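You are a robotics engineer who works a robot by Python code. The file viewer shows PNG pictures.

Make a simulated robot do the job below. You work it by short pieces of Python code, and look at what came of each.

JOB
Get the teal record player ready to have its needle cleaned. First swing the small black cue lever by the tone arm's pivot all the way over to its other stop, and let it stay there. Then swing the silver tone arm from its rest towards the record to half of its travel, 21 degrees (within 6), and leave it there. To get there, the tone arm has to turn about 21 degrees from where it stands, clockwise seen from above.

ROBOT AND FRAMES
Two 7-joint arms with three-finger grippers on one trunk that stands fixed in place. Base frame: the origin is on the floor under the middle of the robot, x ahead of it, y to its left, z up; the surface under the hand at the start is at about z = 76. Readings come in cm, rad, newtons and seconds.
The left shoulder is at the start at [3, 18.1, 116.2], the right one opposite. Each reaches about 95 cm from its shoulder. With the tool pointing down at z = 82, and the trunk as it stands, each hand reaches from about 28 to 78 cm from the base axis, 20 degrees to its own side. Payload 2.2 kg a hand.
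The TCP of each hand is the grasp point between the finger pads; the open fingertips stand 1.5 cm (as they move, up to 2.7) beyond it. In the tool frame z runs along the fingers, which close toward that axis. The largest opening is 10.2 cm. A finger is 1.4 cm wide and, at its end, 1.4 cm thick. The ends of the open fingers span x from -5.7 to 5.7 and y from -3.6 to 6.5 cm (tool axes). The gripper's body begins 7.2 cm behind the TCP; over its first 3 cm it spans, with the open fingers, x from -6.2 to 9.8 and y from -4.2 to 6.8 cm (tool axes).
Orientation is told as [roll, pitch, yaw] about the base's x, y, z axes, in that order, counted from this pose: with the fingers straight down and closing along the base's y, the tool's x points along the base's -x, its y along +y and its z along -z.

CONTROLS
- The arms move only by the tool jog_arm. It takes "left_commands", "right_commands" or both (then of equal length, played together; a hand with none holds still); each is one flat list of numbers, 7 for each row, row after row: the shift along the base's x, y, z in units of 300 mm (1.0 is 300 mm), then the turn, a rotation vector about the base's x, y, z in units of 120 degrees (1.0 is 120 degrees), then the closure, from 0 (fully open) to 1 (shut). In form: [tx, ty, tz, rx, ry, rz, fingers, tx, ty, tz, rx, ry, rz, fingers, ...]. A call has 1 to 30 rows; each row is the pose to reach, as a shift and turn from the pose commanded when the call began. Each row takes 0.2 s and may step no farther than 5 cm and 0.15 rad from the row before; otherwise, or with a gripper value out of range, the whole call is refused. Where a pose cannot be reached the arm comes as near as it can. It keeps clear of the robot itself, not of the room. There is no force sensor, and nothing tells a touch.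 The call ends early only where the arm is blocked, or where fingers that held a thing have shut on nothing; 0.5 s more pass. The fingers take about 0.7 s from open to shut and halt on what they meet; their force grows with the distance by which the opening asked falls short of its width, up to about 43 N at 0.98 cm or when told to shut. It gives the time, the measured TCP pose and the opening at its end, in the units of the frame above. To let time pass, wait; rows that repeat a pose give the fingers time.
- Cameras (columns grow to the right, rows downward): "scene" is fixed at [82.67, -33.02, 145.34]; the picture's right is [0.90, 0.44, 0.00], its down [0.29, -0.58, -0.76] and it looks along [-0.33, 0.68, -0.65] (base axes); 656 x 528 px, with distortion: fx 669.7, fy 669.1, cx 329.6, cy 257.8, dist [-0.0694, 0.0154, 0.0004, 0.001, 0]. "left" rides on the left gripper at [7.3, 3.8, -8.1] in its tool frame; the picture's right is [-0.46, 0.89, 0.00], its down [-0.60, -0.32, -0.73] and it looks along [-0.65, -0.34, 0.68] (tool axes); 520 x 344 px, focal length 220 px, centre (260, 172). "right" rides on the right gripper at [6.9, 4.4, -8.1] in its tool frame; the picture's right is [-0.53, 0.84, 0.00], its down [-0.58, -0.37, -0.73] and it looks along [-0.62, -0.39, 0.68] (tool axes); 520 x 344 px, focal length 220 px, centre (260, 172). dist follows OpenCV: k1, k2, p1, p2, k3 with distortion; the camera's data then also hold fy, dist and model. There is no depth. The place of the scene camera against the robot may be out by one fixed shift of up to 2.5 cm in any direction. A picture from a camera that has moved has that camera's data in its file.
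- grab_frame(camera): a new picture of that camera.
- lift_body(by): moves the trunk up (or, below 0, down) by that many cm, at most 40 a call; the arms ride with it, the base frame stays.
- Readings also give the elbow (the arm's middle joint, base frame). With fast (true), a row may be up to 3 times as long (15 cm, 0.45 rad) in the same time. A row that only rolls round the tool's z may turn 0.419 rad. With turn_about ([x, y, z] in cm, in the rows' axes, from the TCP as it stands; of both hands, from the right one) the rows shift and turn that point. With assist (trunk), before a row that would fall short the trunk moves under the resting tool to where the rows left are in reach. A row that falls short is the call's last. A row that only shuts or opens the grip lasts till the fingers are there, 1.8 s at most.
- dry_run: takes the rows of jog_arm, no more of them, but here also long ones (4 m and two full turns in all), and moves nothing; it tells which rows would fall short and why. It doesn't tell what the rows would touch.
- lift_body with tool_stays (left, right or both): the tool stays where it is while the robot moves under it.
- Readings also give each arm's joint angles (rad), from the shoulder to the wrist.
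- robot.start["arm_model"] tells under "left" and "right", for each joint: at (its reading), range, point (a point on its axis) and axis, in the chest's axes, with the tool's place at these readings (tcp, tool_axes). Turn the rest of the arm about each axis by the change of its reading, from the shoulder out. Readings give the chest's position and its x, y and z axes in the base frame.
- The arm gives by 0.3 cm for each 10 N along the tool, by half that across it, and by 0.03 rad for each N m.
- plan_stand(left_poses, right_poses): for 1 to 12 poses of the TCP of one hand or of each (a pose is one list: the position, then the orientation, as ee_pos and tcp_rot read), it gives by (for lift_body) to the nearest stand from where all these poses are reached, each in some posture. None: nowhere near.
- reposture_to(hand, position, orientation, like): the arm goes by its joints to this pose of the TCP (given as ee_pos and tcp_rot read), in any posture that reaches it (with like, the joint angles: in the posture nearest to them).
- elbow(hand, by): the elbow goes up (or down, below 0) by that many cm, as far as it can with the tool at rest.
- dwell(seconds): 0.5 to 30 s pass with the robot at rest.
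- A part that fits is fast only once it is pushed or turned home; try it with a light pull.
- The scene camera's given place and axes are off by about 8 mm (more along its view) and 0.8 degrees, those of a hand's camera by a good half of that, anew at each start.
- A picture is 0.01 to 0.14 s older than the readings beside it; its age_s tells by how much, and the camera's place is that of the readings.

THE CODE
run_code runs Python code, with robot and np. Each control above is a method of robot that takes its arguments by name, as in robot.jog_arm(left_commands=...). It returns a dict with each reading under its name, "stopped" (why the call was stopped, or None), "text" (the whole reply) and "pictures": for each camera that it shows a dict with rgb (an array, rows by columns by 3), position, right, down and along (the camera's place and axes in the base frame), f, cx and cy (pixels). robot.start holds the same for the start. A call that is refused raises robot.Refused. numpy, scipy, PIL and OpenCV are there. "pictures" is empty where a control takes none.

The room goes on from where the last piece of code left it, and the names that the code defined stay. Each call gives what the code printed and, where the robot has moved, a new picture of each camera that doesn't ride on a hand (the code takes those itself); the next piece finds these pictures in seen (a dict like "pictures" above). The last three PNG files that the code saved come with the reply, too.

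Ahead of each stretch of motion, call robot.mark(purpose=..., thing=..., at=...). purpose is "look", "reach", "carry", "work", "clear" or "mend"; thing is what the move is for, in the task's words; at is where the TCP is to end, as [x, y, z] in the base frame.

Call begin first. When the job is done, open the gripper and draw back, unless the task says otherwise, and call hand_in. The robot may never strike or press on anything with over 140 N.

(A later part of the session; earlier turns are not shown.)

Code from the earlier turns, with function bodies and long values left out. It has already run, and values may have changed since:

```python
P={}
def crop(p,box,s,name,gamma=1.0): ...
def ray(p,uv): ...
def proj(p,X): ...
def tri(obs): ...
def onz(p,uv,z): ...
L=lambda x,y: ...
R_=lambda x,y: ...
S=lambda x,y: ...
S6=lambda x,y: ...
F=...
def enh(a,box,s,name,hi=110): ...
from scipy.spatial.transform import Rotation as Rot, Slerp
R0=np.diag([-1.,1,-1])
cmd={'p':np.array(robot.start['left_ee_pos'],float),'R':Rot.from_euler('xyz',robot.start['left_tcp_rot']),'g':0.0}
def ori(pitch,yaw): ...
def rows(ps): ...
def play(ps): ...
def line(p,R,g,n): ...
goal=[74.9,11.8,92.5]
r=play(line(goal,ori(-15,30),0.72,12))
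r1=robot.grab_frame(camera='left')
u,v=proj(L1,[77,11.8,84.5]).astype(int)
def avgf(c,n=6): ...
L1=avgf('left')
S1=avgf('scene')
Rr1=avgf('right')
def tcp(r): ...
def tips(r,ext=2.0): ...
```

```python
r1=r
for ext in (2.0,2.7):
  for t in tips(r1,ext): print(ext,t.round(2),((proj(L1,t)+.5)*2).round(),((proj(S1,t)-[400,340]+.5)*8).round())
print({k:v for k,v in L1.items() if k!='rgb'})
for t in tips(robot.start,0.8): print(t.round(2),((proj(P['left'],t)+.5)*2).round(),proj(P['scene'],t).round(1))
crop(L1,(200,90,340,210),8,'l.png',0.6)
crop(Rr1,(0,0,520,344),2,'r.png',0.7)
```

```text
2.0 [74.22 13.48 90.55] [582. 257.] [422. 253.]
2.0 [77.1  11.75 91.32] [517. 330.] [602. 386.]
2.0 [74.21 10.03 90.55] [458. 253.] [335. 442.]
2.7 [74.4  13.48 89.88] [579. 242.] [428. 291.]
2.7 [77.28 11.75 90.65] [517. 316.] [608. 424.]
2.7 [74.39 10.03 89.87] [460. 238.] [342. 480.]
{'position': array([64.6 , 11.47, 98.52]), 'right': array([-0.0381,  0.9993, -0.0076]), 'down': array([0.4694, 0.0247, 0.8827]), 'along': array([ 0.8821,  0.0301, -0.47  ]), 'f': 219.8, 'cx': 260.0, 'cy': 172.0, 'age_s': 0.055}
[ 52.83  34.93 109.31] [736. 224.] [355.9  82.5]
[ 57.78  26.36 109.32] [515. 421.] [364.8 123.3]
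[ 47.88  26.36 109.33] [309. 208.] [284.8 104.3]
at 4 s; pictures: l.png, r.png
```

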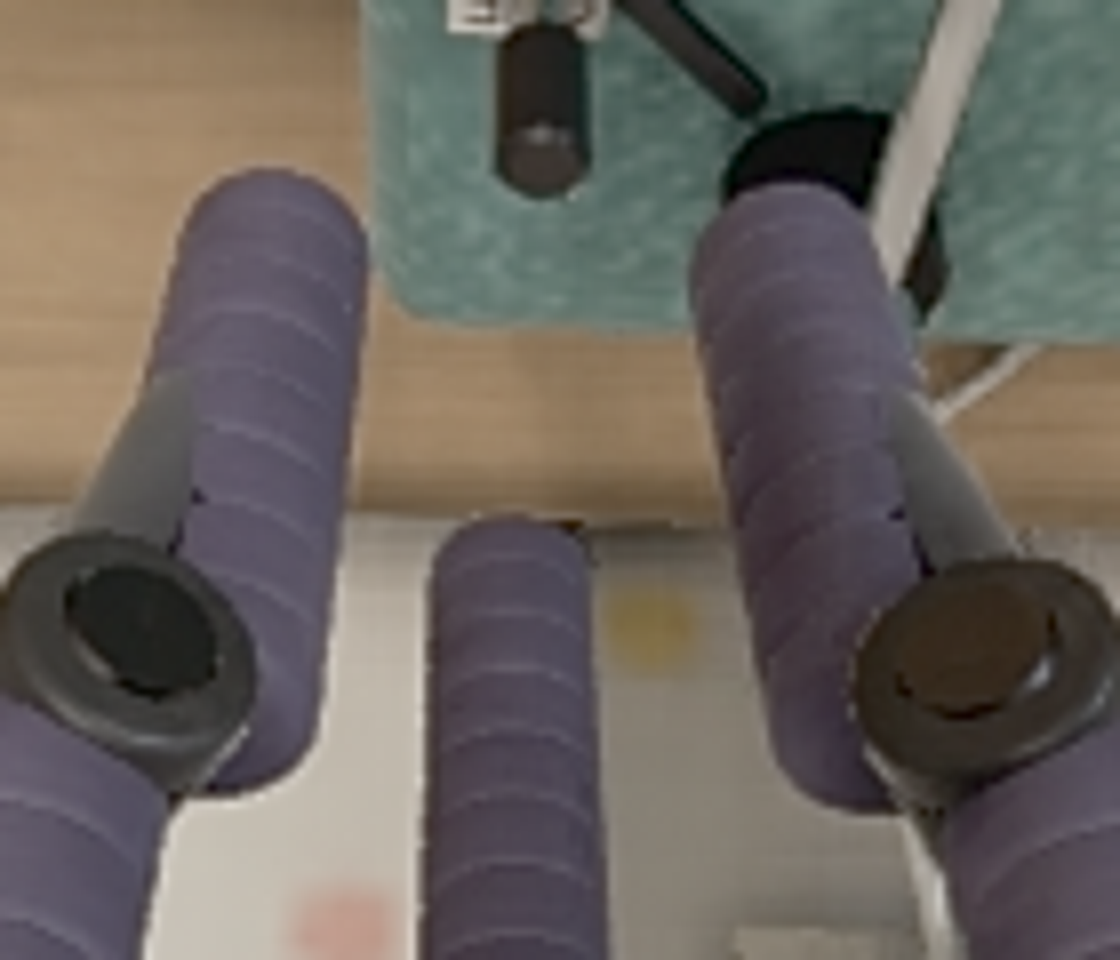

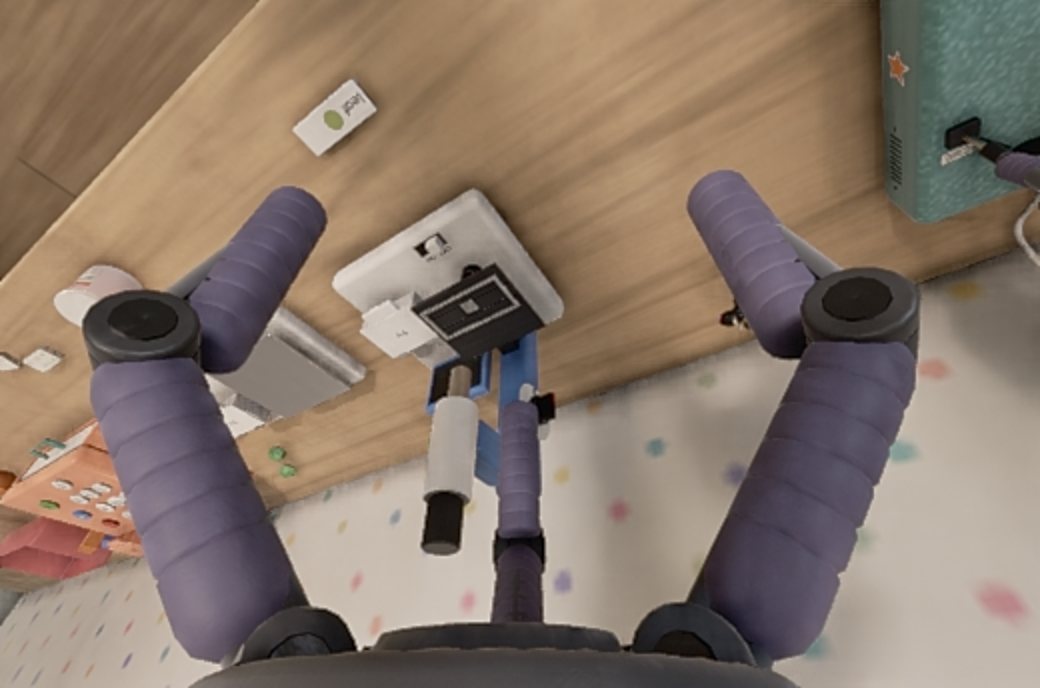

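```python
from scipy.optimize import least_squares
def adj(p,e):
    q=dict(p);B=np.array([p['right'],p['down'],p['along']]).T
    B2=B@Rot.from_rotvec(e[3:6]).as_matrix()
    q['position']=np.array(p['position'])+B@e[:3];q['right'],q['down'],q['along']=B2.T
    return q
px=lambda o,s:(lambda x,y:(o[0]+x/s-.5,o[1]+y/s-.5))
a16=px((243,58),16);a8=px((200,90),8);s8=px((400,340),8);h2=px((0,0),2)
name={id(P['left']):'left',id(P['right']):'right',id(P['scene']):'scene'}
OBS={k:[(name[id(p)],p,uv) for p,uv in o] for k,o in F.items() if k not in('label',)}
OBS['knobtop'].append(('left',L1,a16(398,838)))
OBS['root'].append(('left',L1,a16(392,335)))
OBS['cue'].append(('left',L1,a16(368,528)))
OBS['posttop'].append(('left',L1,h2(740,18)))
TIP=[(r1,0,'left',L1,a8(790,278),0),(r1,1,'left',L1,a8(510,588),0),(r1,2,'left',L1,a8(272,262),0),
(r1,0,'scene',S1,s8(410,262),0),(r1,1,'scene',S1,s8(604,413),0),(r1,2,'scene',S1,s8(314,470),0),
(robot.start,0,'left',P['left'],h2(748,224),1),(robot.start,1,'left',P['left'],h2(522,422),1),(robot.start,2,'left',P['left'],h2(322,207),1),
(robot.start,1,'scene',S1,(362.5,117.5),1),(robot.start,2,'scene',S1,(280,96.5),1)]
def tipsr(r,ext,dr):
    p,M=tcp(r);rad=r['left_finger_gap']/2+dr
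    return [p+M@np.array([rad*np.cos(a),rad*np.sin(a),ext]) for a in np.radians([90,210,330])]
def BA():
    global E,X
    keys=list(OBS)
    def res(x):
        E={'scene':x[:6],'left':x[6:12],'right':x[12:18]};out=[]
        out+=list(x[:3]/1.5)+list(x[3:6]/.012)+list(x[6:9]/.35)+list(x[9:12]/.007)+list(x[12:15]/.4)+list(x[15:18]/.008)
        out+=[(x[20]-.7)/.2]
        for i,k in enumerate(keys):
            for c,p,uv in OBS[k]: out+=list((proj(adj(p,E[c]),x[21+3*i:24+3*i])-uv)/.7)
        for r,j,c,p,uv,w in TIP: out+=list((proj(adj(p,E[c]),tipsr(r,x[18+w],x[20])[j])-uv)/1.5)
        return np.array(out)
    x0=np.r_[np.zeros(18),2,.8,.7,np.concatenate([tri([(p,uv) for c,p,uv in OBS[k]])[0] for k in keys])]
    s=least_squares(res,x0);x=s.x
    E={'scene':x[:6],'left':x[6:12],'right':x[12:18]};X={k:x[21+3*i:24+3*i] for i,k in enumerate(keys)}
    print('rms',np.sqrt(np.mean(s.fun**2)),'max',np.abs(s.fun).max(),'ext',x[18:21].round(2))
    for k in E: print(k,E[k].round(3))
    for k in X: print(k,X[k].round(2))
BA()
```

```text
rms 0.344280585518726 max 1.1947456533533767 ext [2.44 0.96 0.81]
scene [ 0.451  0.17   1.792 -0.004 -0.    -0.007]
left [-0.353 -0.013 -0.062  0.007  0.002 -0.002]
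right [ 0.19  -0.069 -0.054  0.001  0.004  0.002]
knobtop [76.99 12.09 86.43]
root [77.02 12.07 82.8 ]
cue [78.81 12.06 82.21]
star [72.12 10.   79.  ]
pivtop [81.51 16.16 85.45]
posttop [69.45 16.06 87.53]
postbot [69.45 16.13 85.2 ]
tail [83.98 16.16 85.15]
dial [64.51 14.56 82.14]
at 4 s; pictures: none, as the robot has not moved
```

```python
goal=[76.55,12.1,87.15]
robot.mark(purpose='reach',thing='cue lever',at=goal)
r2=play(line(goal,ori(-15,30),0.72,5))
def look():
    l,s,rr=avgf('left',3),avgf('scene',3),avgf('right',3)
    crop(l,(190,70,340,200),7,'l.png',0.6);crop(s,(395,350,545,470),8,'a.png',0.6);crop(rr,(440,20,520,110),10,'r.png',0.6)
    return l,s,rr
L2,S2,Rr2=look()
for k in ['knobtop','root']:
    print(k,(proj(adj(L2,E['left']),X[k])-[190,70]+.5)*7)
```

```text
stopped None | cmd [76.55 12.1  87.15] [-0.133 -0.226  0.539] | got [76.51, 12.07, 87.5] [-0.13, -0.228, 0.538] gap 2.58 t 5.3
knobtop [528.41646051 603.97283662]
root [524.76490872 276.84922427]
at 5 s; pictures: scene, l.png, a.png, r.png
```

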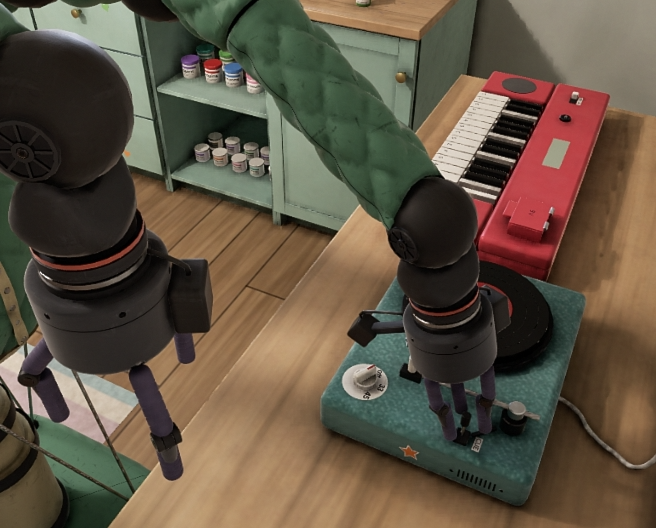

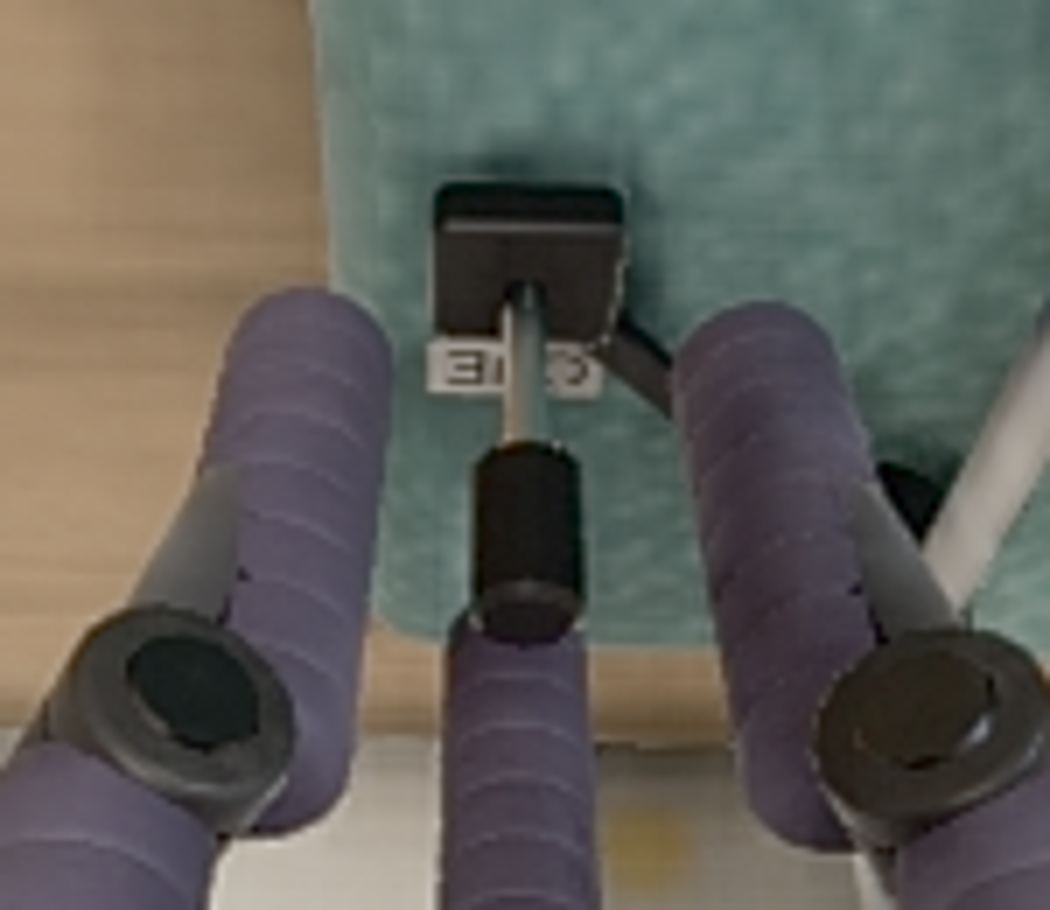

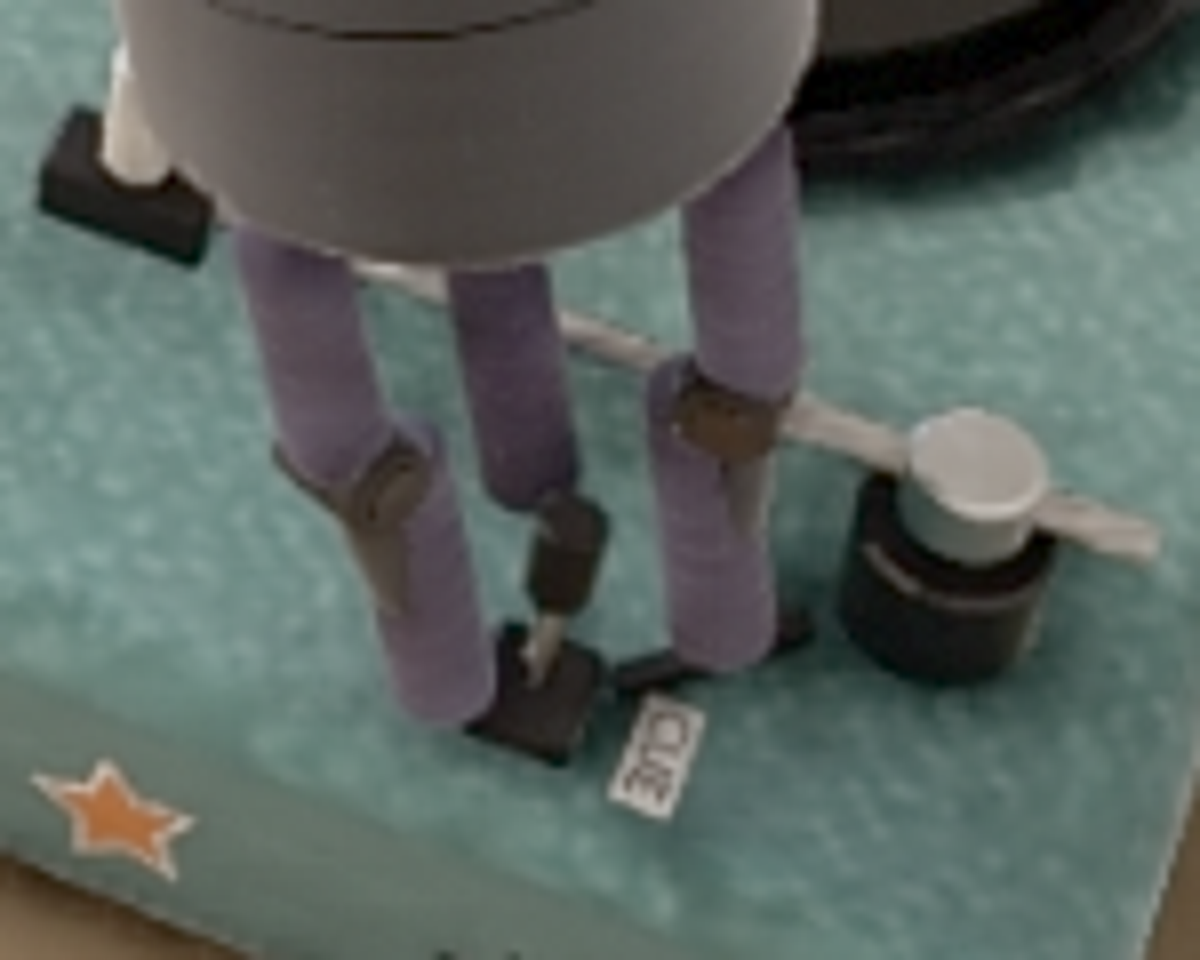

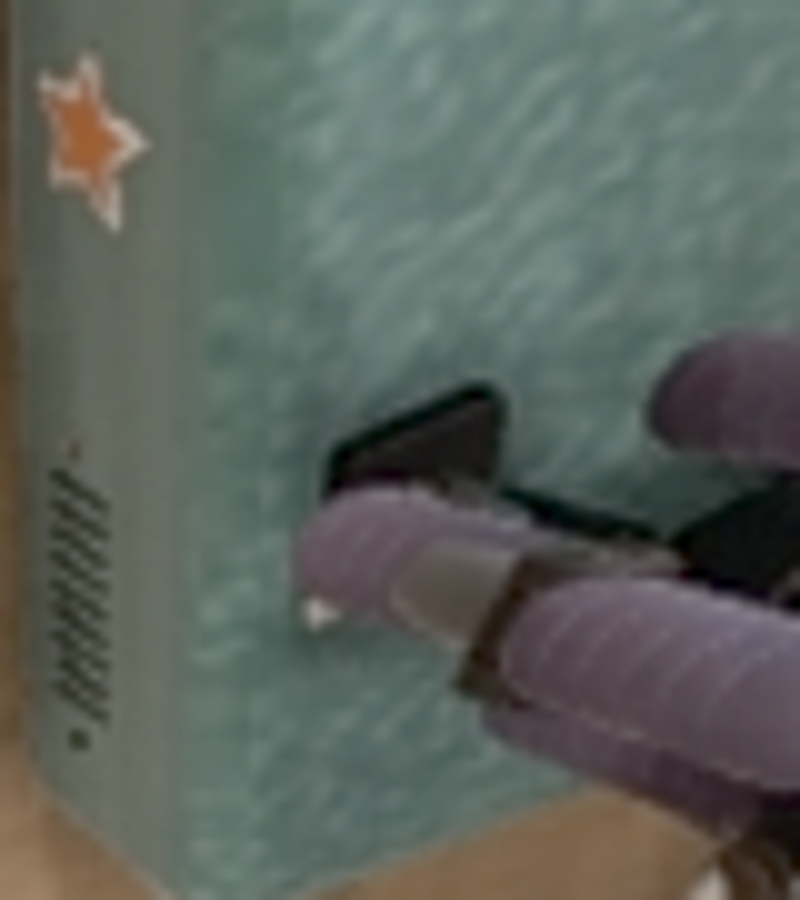

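```python
goal=[75.4,12.1,87.0]
robot.mark(purpose='work',thing='cue lever',at=goal)
r3=play(line(goal,ori(-15,30),0.72,3))
L3,S3,Rr3=look()
H=np.array([77.02,12.08,82.7]);LEN=3.73
def lev(a,l=LEN): a=np.radians(a);return H+l*np.array([-np.sin(a),0,np.cos(a)])
def table(l,s,angs):
    print('root',((proj(adj(l,E['left']),X['root'])-[190,70]+.5)*7).round(),((proj(adj(s,E['scene']),X['root'])-[395,350]+.5)*8).round())
    for a in angs: print(a,((proj(adj(l,E['left']),lev(a))-[190,70]+.5)*7).round(),((proj(adj(s,E['scene']),lev(a))-[395,350]+.5)*8).round())
table(L3,S3,[0,5,10,20,30,40])
```

```text
stopped None | cmd [75.4 12.1 87. ] [-0.133 -0.226  0.539] | got [75.22, 11.9, 87.27] [-0.131, -0.227, 0.536] gap 2.58 t 6.5
root [532. 386.] [536. 683.]
0 [534. 705.] [575. 521.]
5 [537. 685.] [551. 513.]
10 [539. 662.] [527. 506.]
20 [544. 606.] [480. 496.]
30 [549. 536.] [434. 492.]
40 [553. 457.] [393. 495.]
at 7 s; pictures: scene, l.png, a.png, r.png
```

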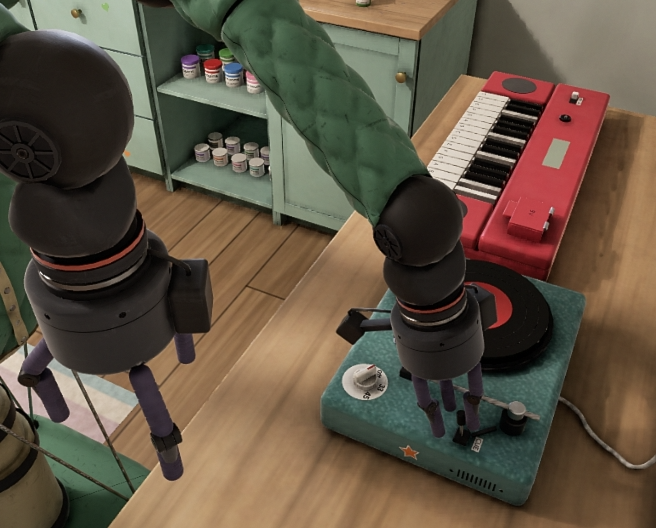

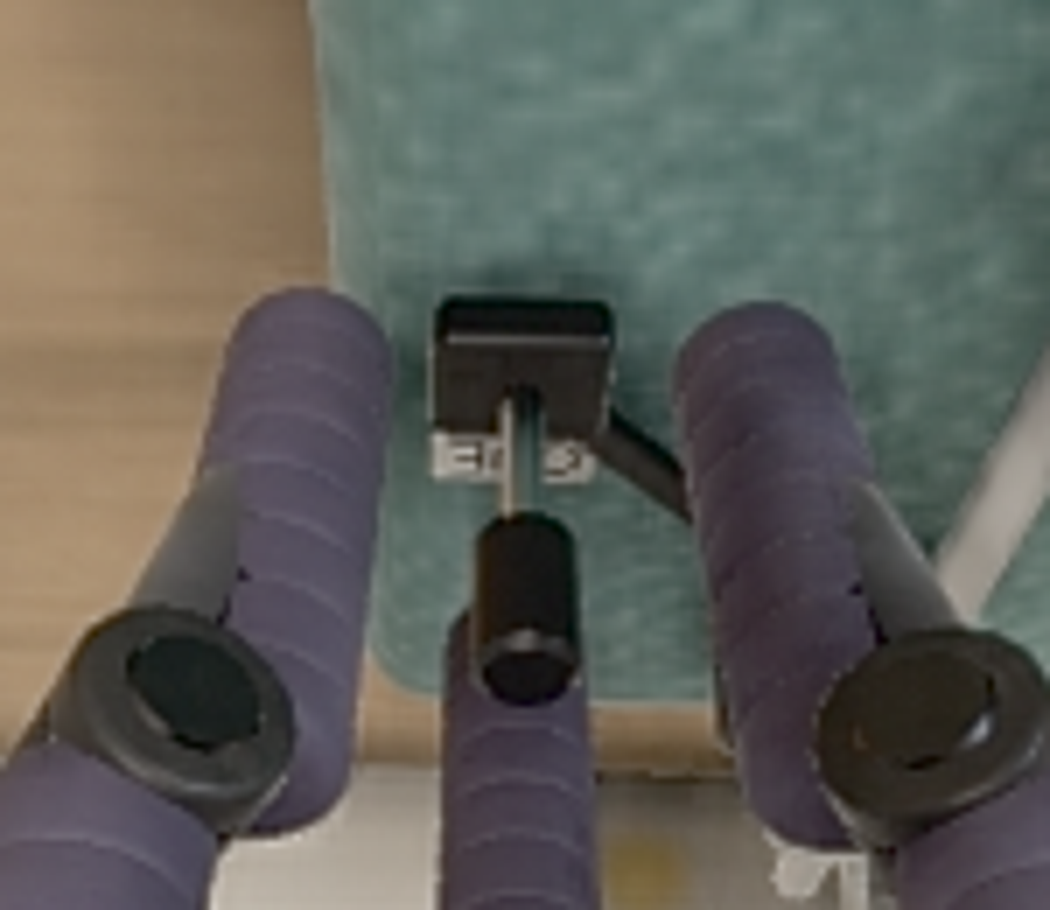

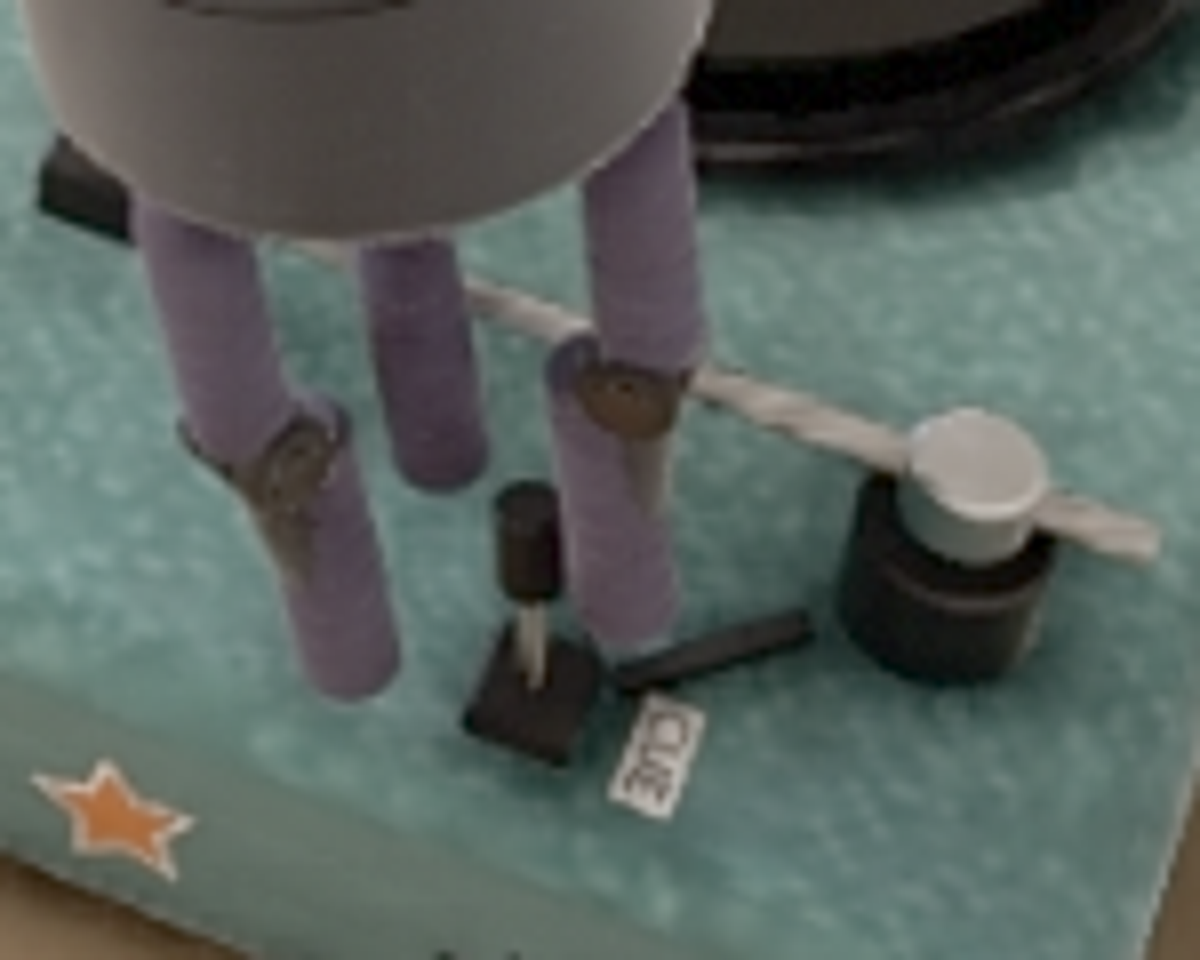

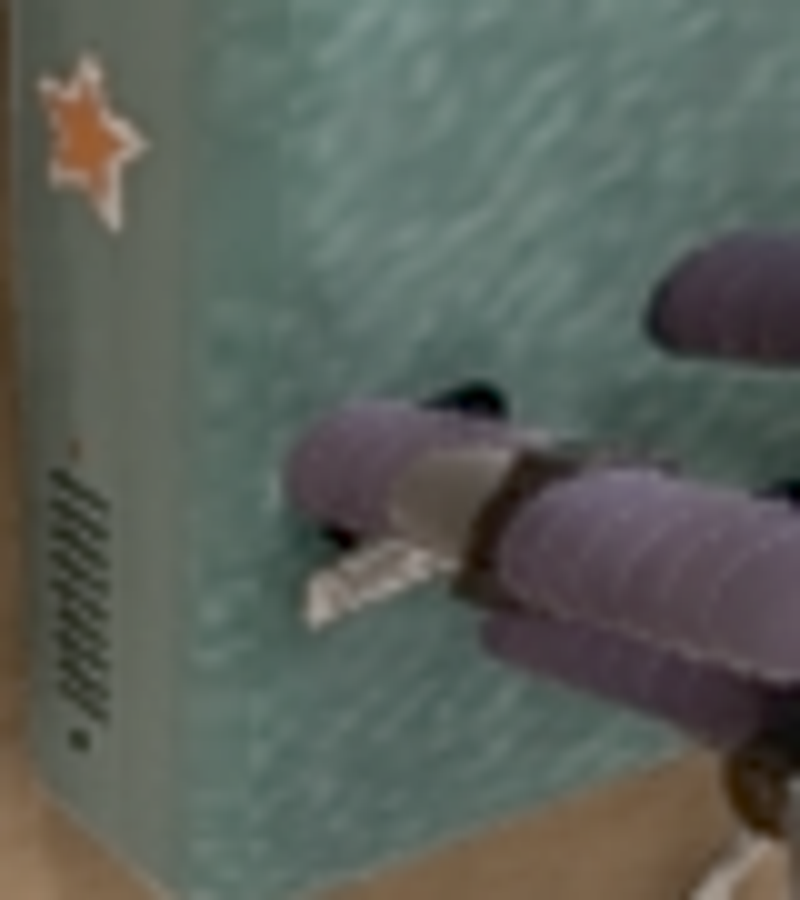

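```python
def tcp_for(a,l=2.85):
    a=np.radians(a);u=np.array([-np.sin(a),0,np.cos(a)]);n=np.array([np.cos(a),0,np.sin(a)])
    p=H+l*u+1.2*n-np.array([2.49,0,-1.56])+np.array([0.17,0,-0.27]);p[1]=12.13
    return p
ps=[(tcp_for(a),ori(-15,30),0.72) for a in (17,24,31,37)]
robot.mark(purpose='work',thing='cue lever',at=ps[-1][0].tolist())
r4=play(ps)
L4,S4,Rr4=look();table(L4,S4,[25,30,35,40,45,50,60])
```

```text
stopped None | cmd [73.94 12.13 86.99] [-0.133 -0.226  0.539] | got [73.74, 12.04, 87.21] [-0.131, -0.229, 0.536] gap 2.64 t 7.7
root [506. 483.] [536. 683.]
25 [515. 675.] [457. 494.]
30 [516. 644.] [434. 492.]
35 [518. 610.] [413. 493.]
40 [520. 574.] [393. 495.]
45 [521. 536.] [374. 498.]
50 [522. 497.] [356. 503.]
60 [525. 419.] [325. 517.]
at 8 s; pictures: scene, l.png, a.png, r.png
```

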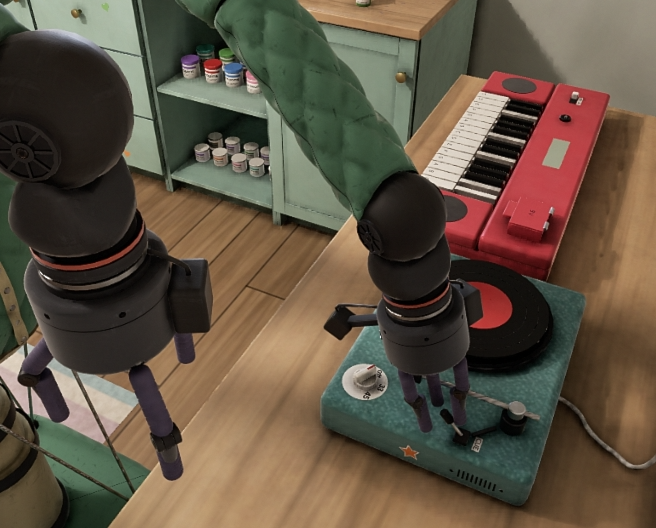

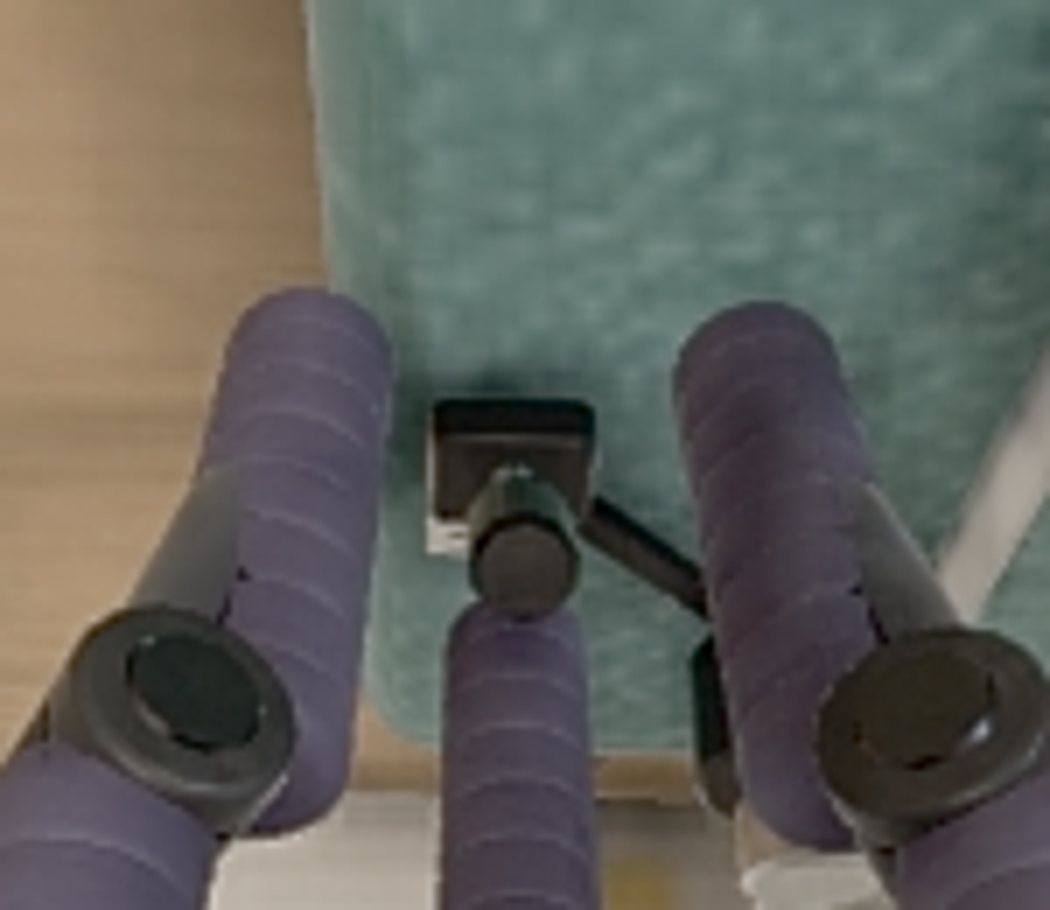

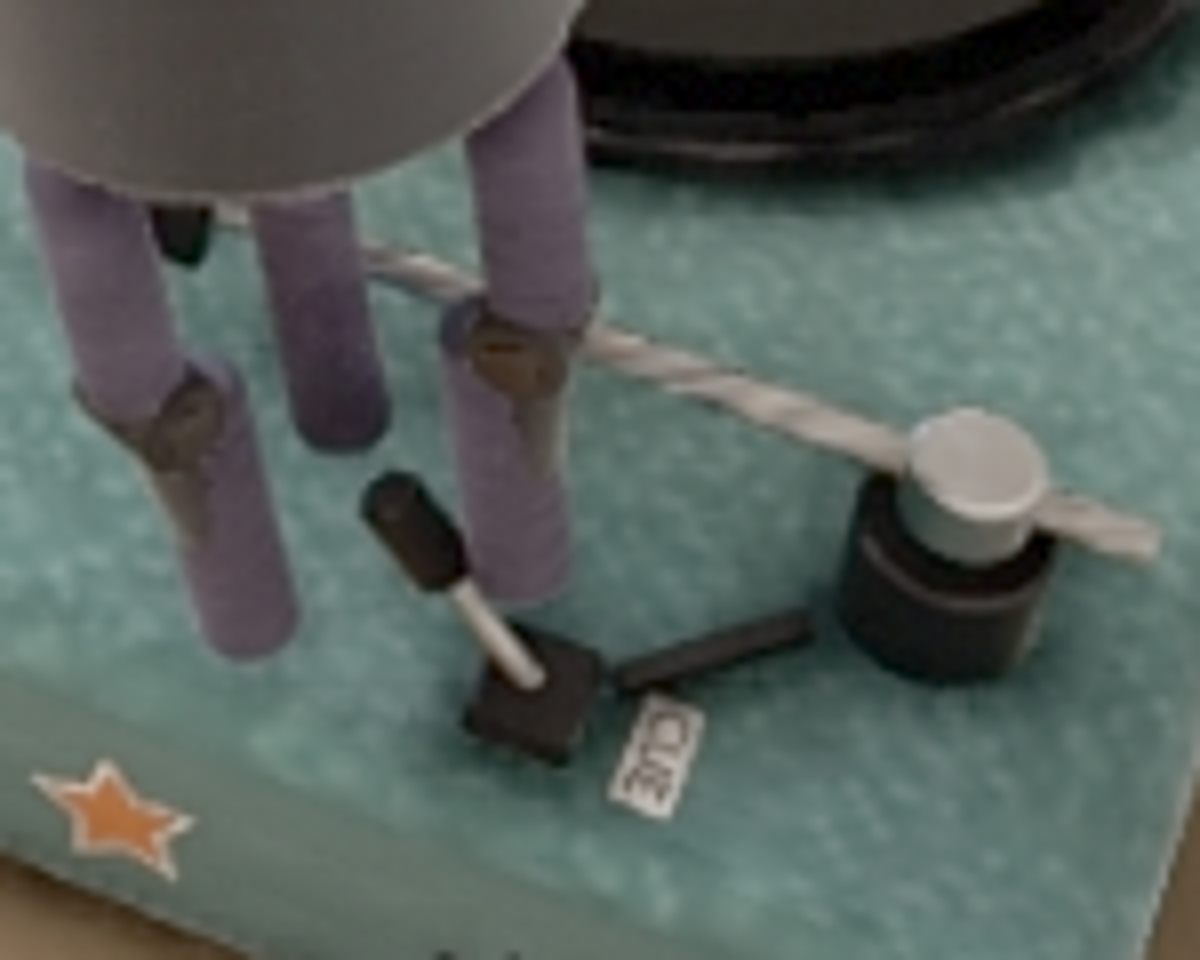

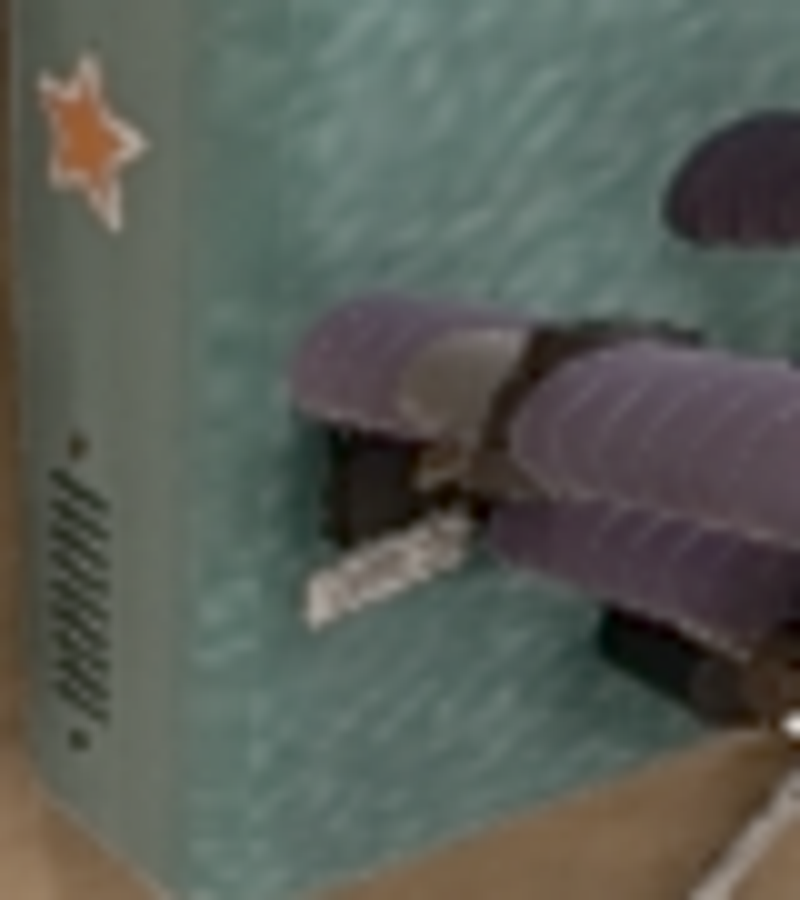

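```python
ps=[(tcp_for(a,l),ori(-15,30),0.72) for a,l in ((42,2.9),(47,2.95))]
robot.mark(purpose='work',thing='cue lever',at=ps[-1][0].tolist())
r5=play(ps)
L5,S5,Rr5=look();table(L5,S5,[40,45,50,55,60])
```

```text
stopped None | cmd [73.36 12.13 86.88] [-0.133 -0.226  0.539] | got [73.36, 12.14, 87.15] [-0.131, -0.229, 0.539] gap 2.61 t 8.5
root [520. 520.] [536. 683.]
40 [536. 616.] [393. 495.]
45 [538. 580.] [374. 498.]
50 [540. 543.] [356. 503.]
55 [541. 505.] [340. 509.]
60 [542. 468.] [325. 517.]
at 9 s; pictures: scene, l.png, a.png, r.png
```

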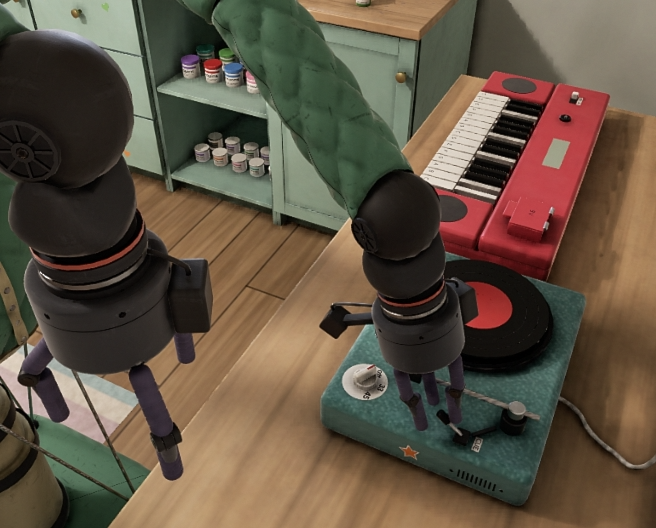

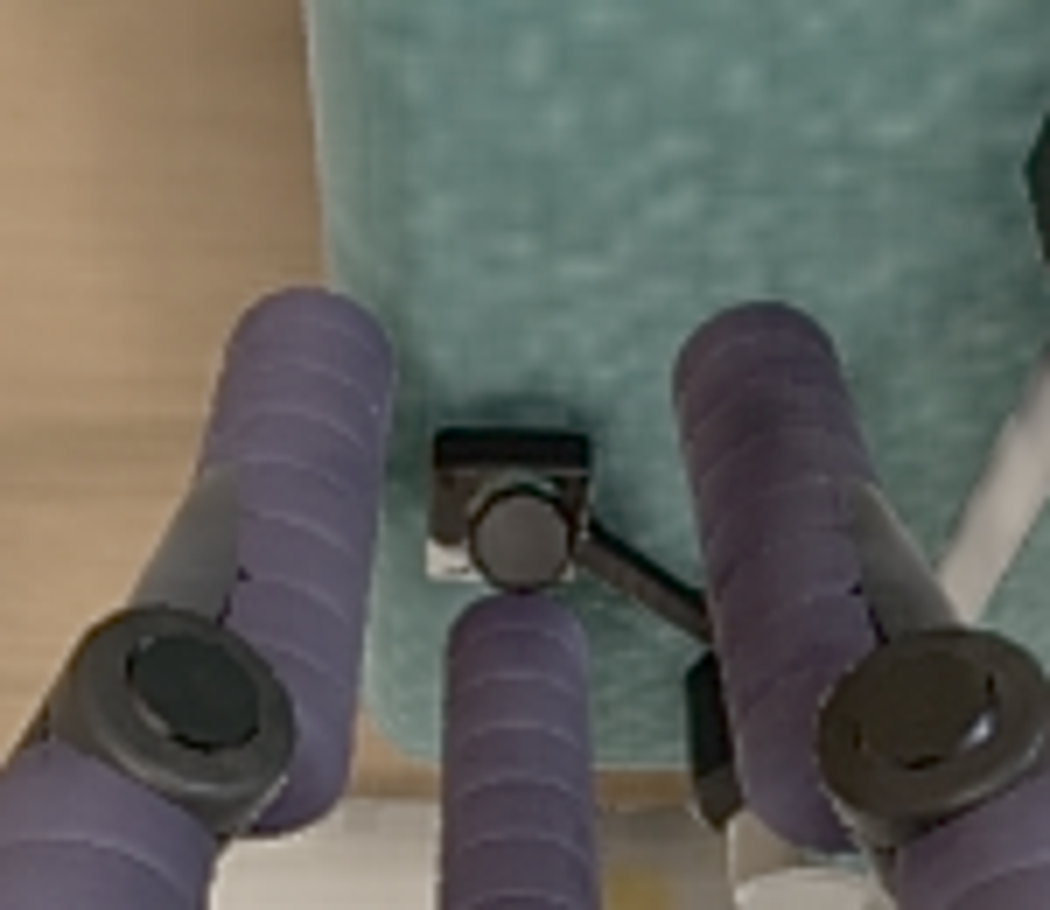

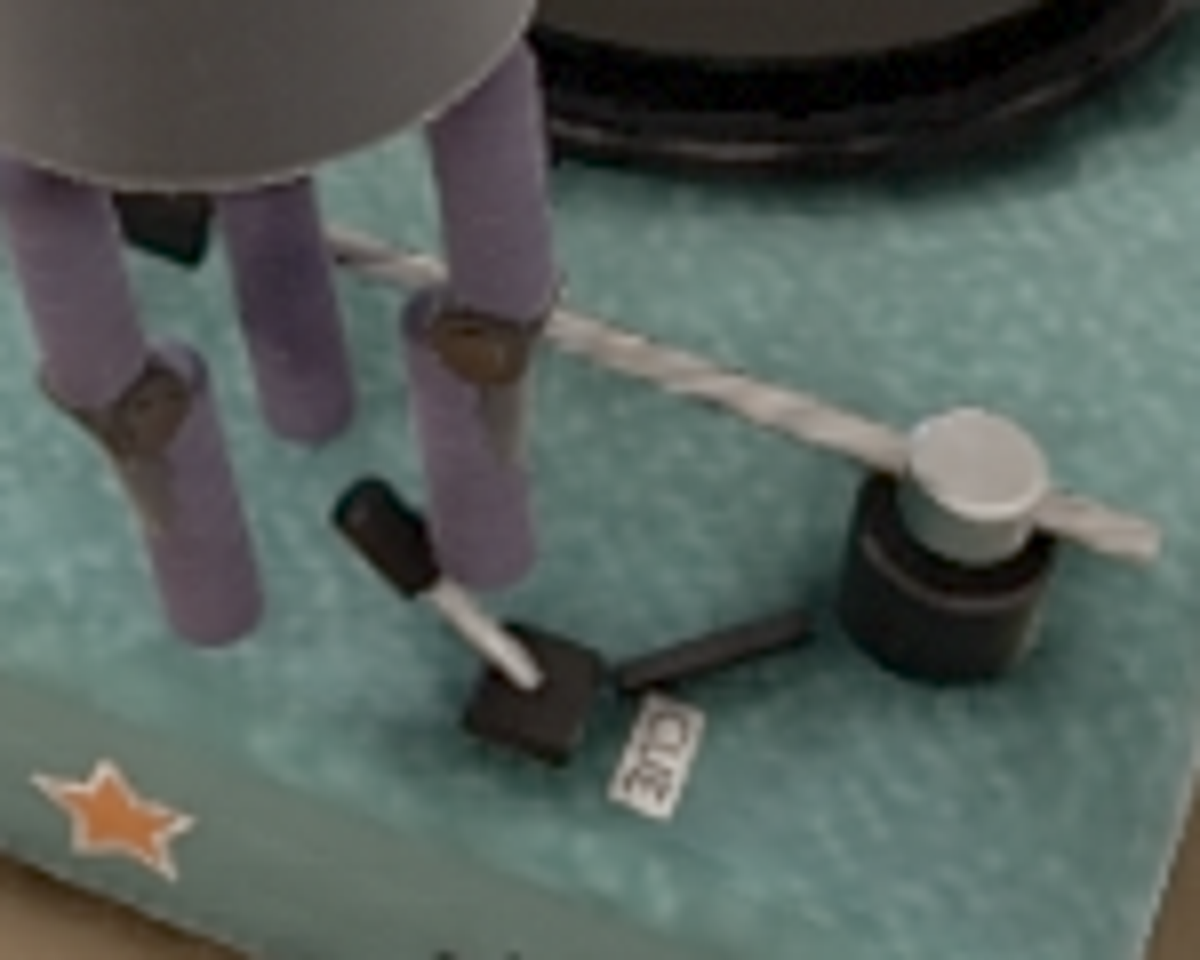

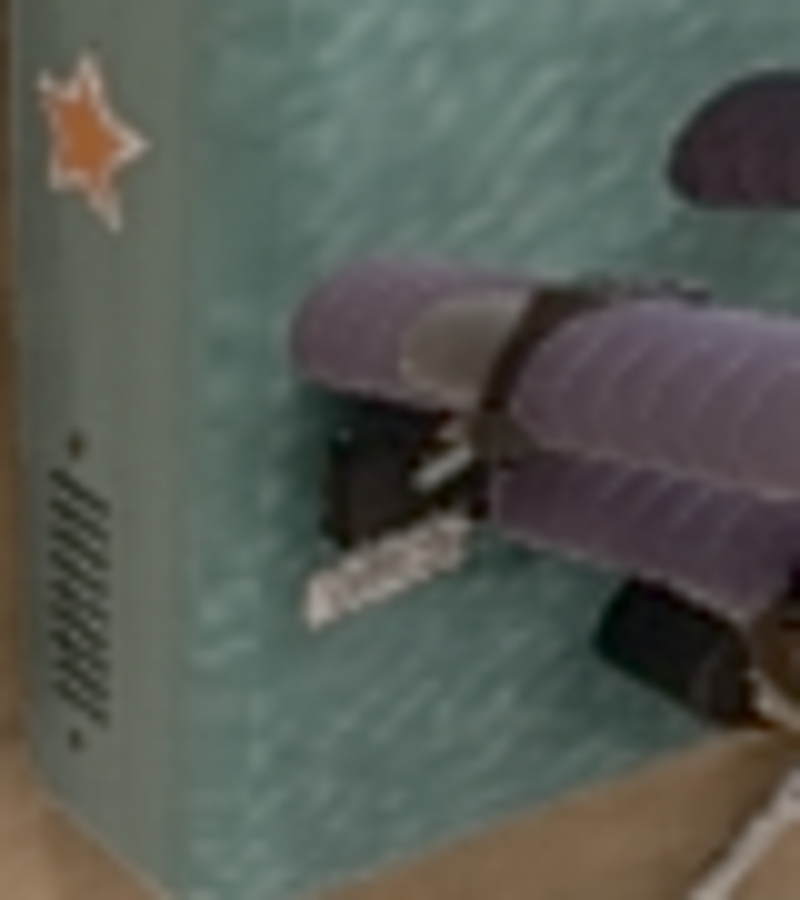

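```python
ps=[(tcp_for(a,l),ori(-15,30),0.72) for a,l in ((52,2.95),(57,2.95))]
robot.mark(purpose='work',thing='cue lever',at=ps[-1][0].tolist())
r6=play(ps)
L6,S6,Rr6=look();table(L6,S6,[45,50,55,60,65,70])
```

```text
stopped None | cmd [72.88 12.13 86.6 ] [-0.133 -0.226  0.539] | got [73.14, 12.09, 87.1] [-0.137, -0.238, 0.54] gap 2.71 t 9.4
root [515. 516.] [536. 683.]
45 [532. 579.] [374. 498.]
50 [533. 543.] [356. 503.]
55 [535. 506.] [340. 509.]
60 [536. 468.] [325. 517.]
65 [537. 431.] [312. 525.]
70 [538. 395.] [301. 535.]
at 9 s; pictures: scene, l.png, a.png, r.png
```

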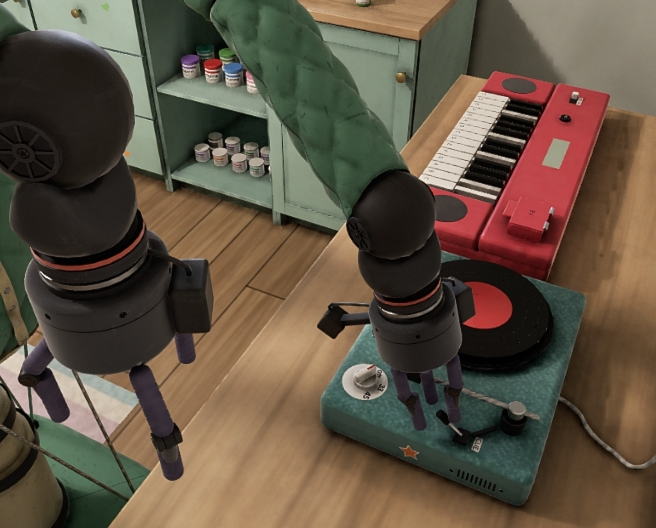

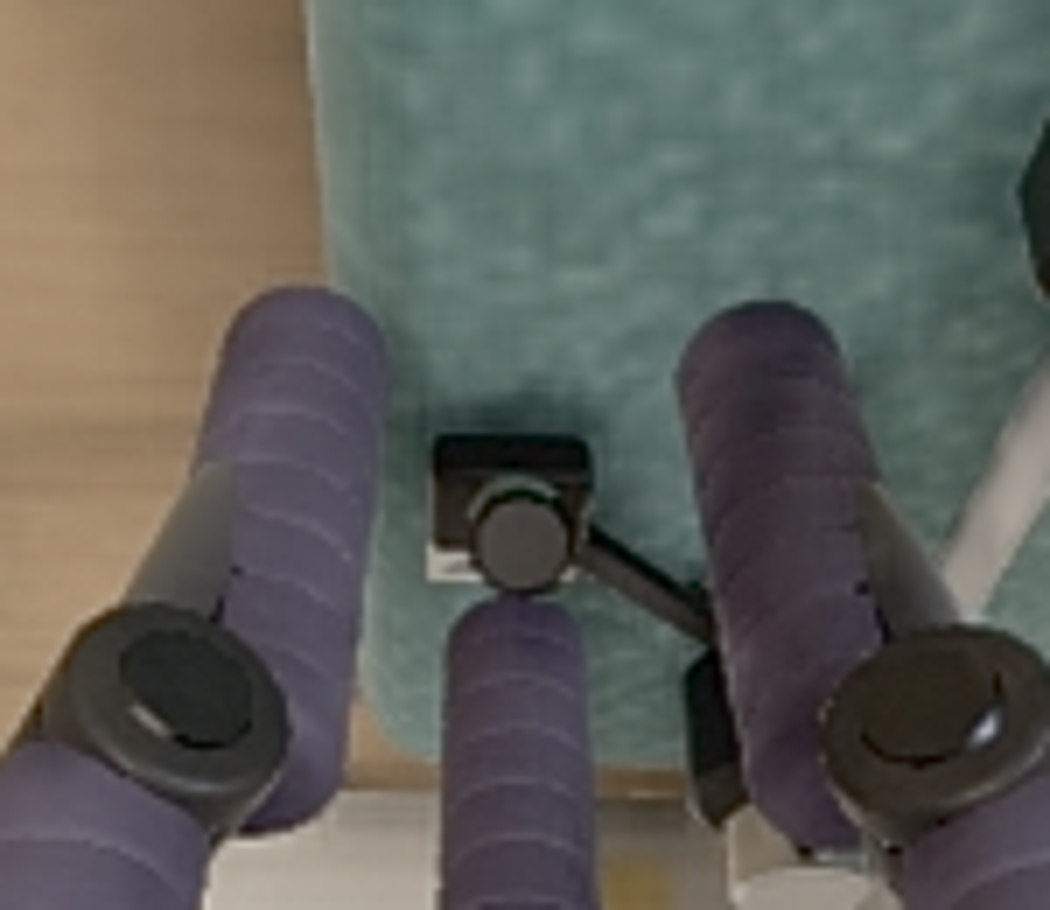

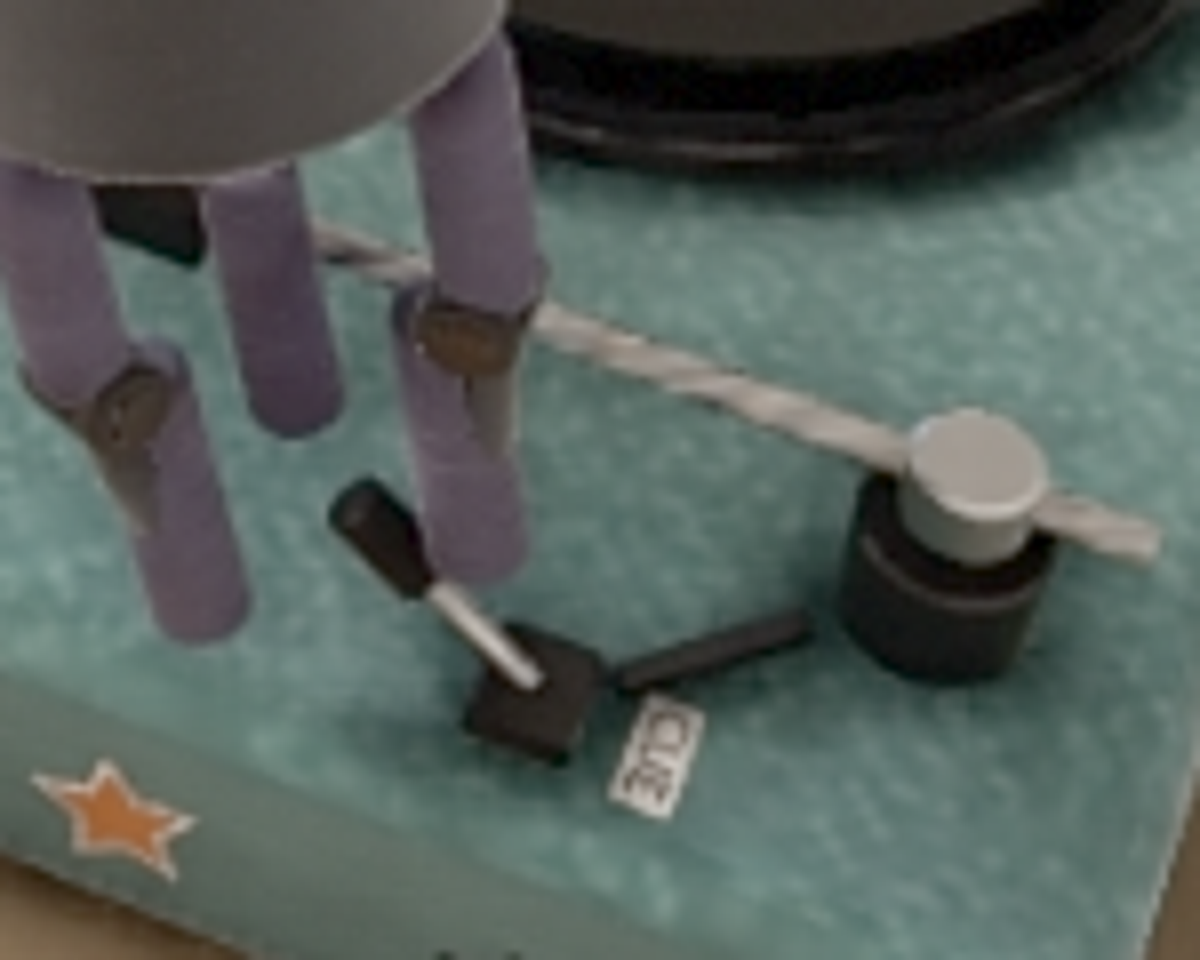

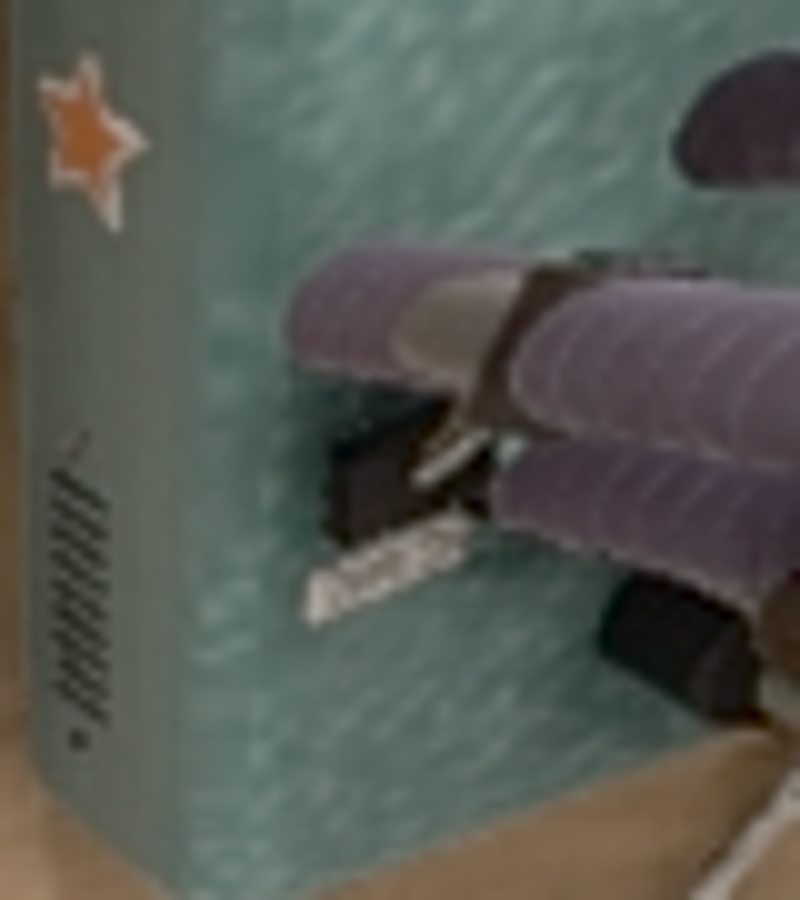

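```python
from scipy.interpolate import CubicSpline
goal=np.array([69.55,16.15,91.2])
p0=cmd['p'].copy();c1=p0+[0.8,0,5];c2=np.array([71.5,14.5,93.0])
sl=Slerp([0,1],Rot.concatenate([cmd['R'],ori(0,30)]))
ps=[]
for t in np.linspace(0,1,8)[1:]:
    s=t*t*(3-2*t)
    ps.append(((1-s)**3*p0+3*(1-s)**2*s*c1+3*(1-s)*s*s*c2+s**3*goal,sl(np.clip((s-.1)/.9,0,1)),0.72))
print([p[0].round(1) for p in ps])
robot.mark(purpose='reach',thing='tone arm',at=goal.tolist())
r7=play(ps)
L7,S7,Rr7=look();table(L7,S7,[45,50,55])
crop(L7,(0,0,520,344),2,'r.png',0.7)
for k in ['posttop','postbot','pivtop']: print(k,((proj(adj(L7,E['left']),X[k])-[190,70]+.5)*7).round())
```

```text
[array([73. , 12.2, 87.4]), array([73. , 12.4, 89.2]), array([72.6, 13. , 90.9]), array([71.8, 14.1, 91.8]), array([70.7, 15.1, 91.9]), array([69.9, 15.9, 91.5]), array([69.6, 16.2, 91.2])]
stopped None | cmd [69.55 16.15 91.2 ] [0.    0.    0.524] | got [69.41, 16.06, 91.48] [-0.001, -0.005, 0.521] gap 2.61 t 11.3
root [227. 621.] [536. 683.]
45 [187. 608.] [374. 498.]
50 [188. 582.] [356. 503.]
55 [189. 557.] [340. 509.]
posttop [526. 395.]
postbot [529. 265.]
pivtop [488. 945.]
at 11 s; pictures: scene, l.png, a.png, r.png
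```

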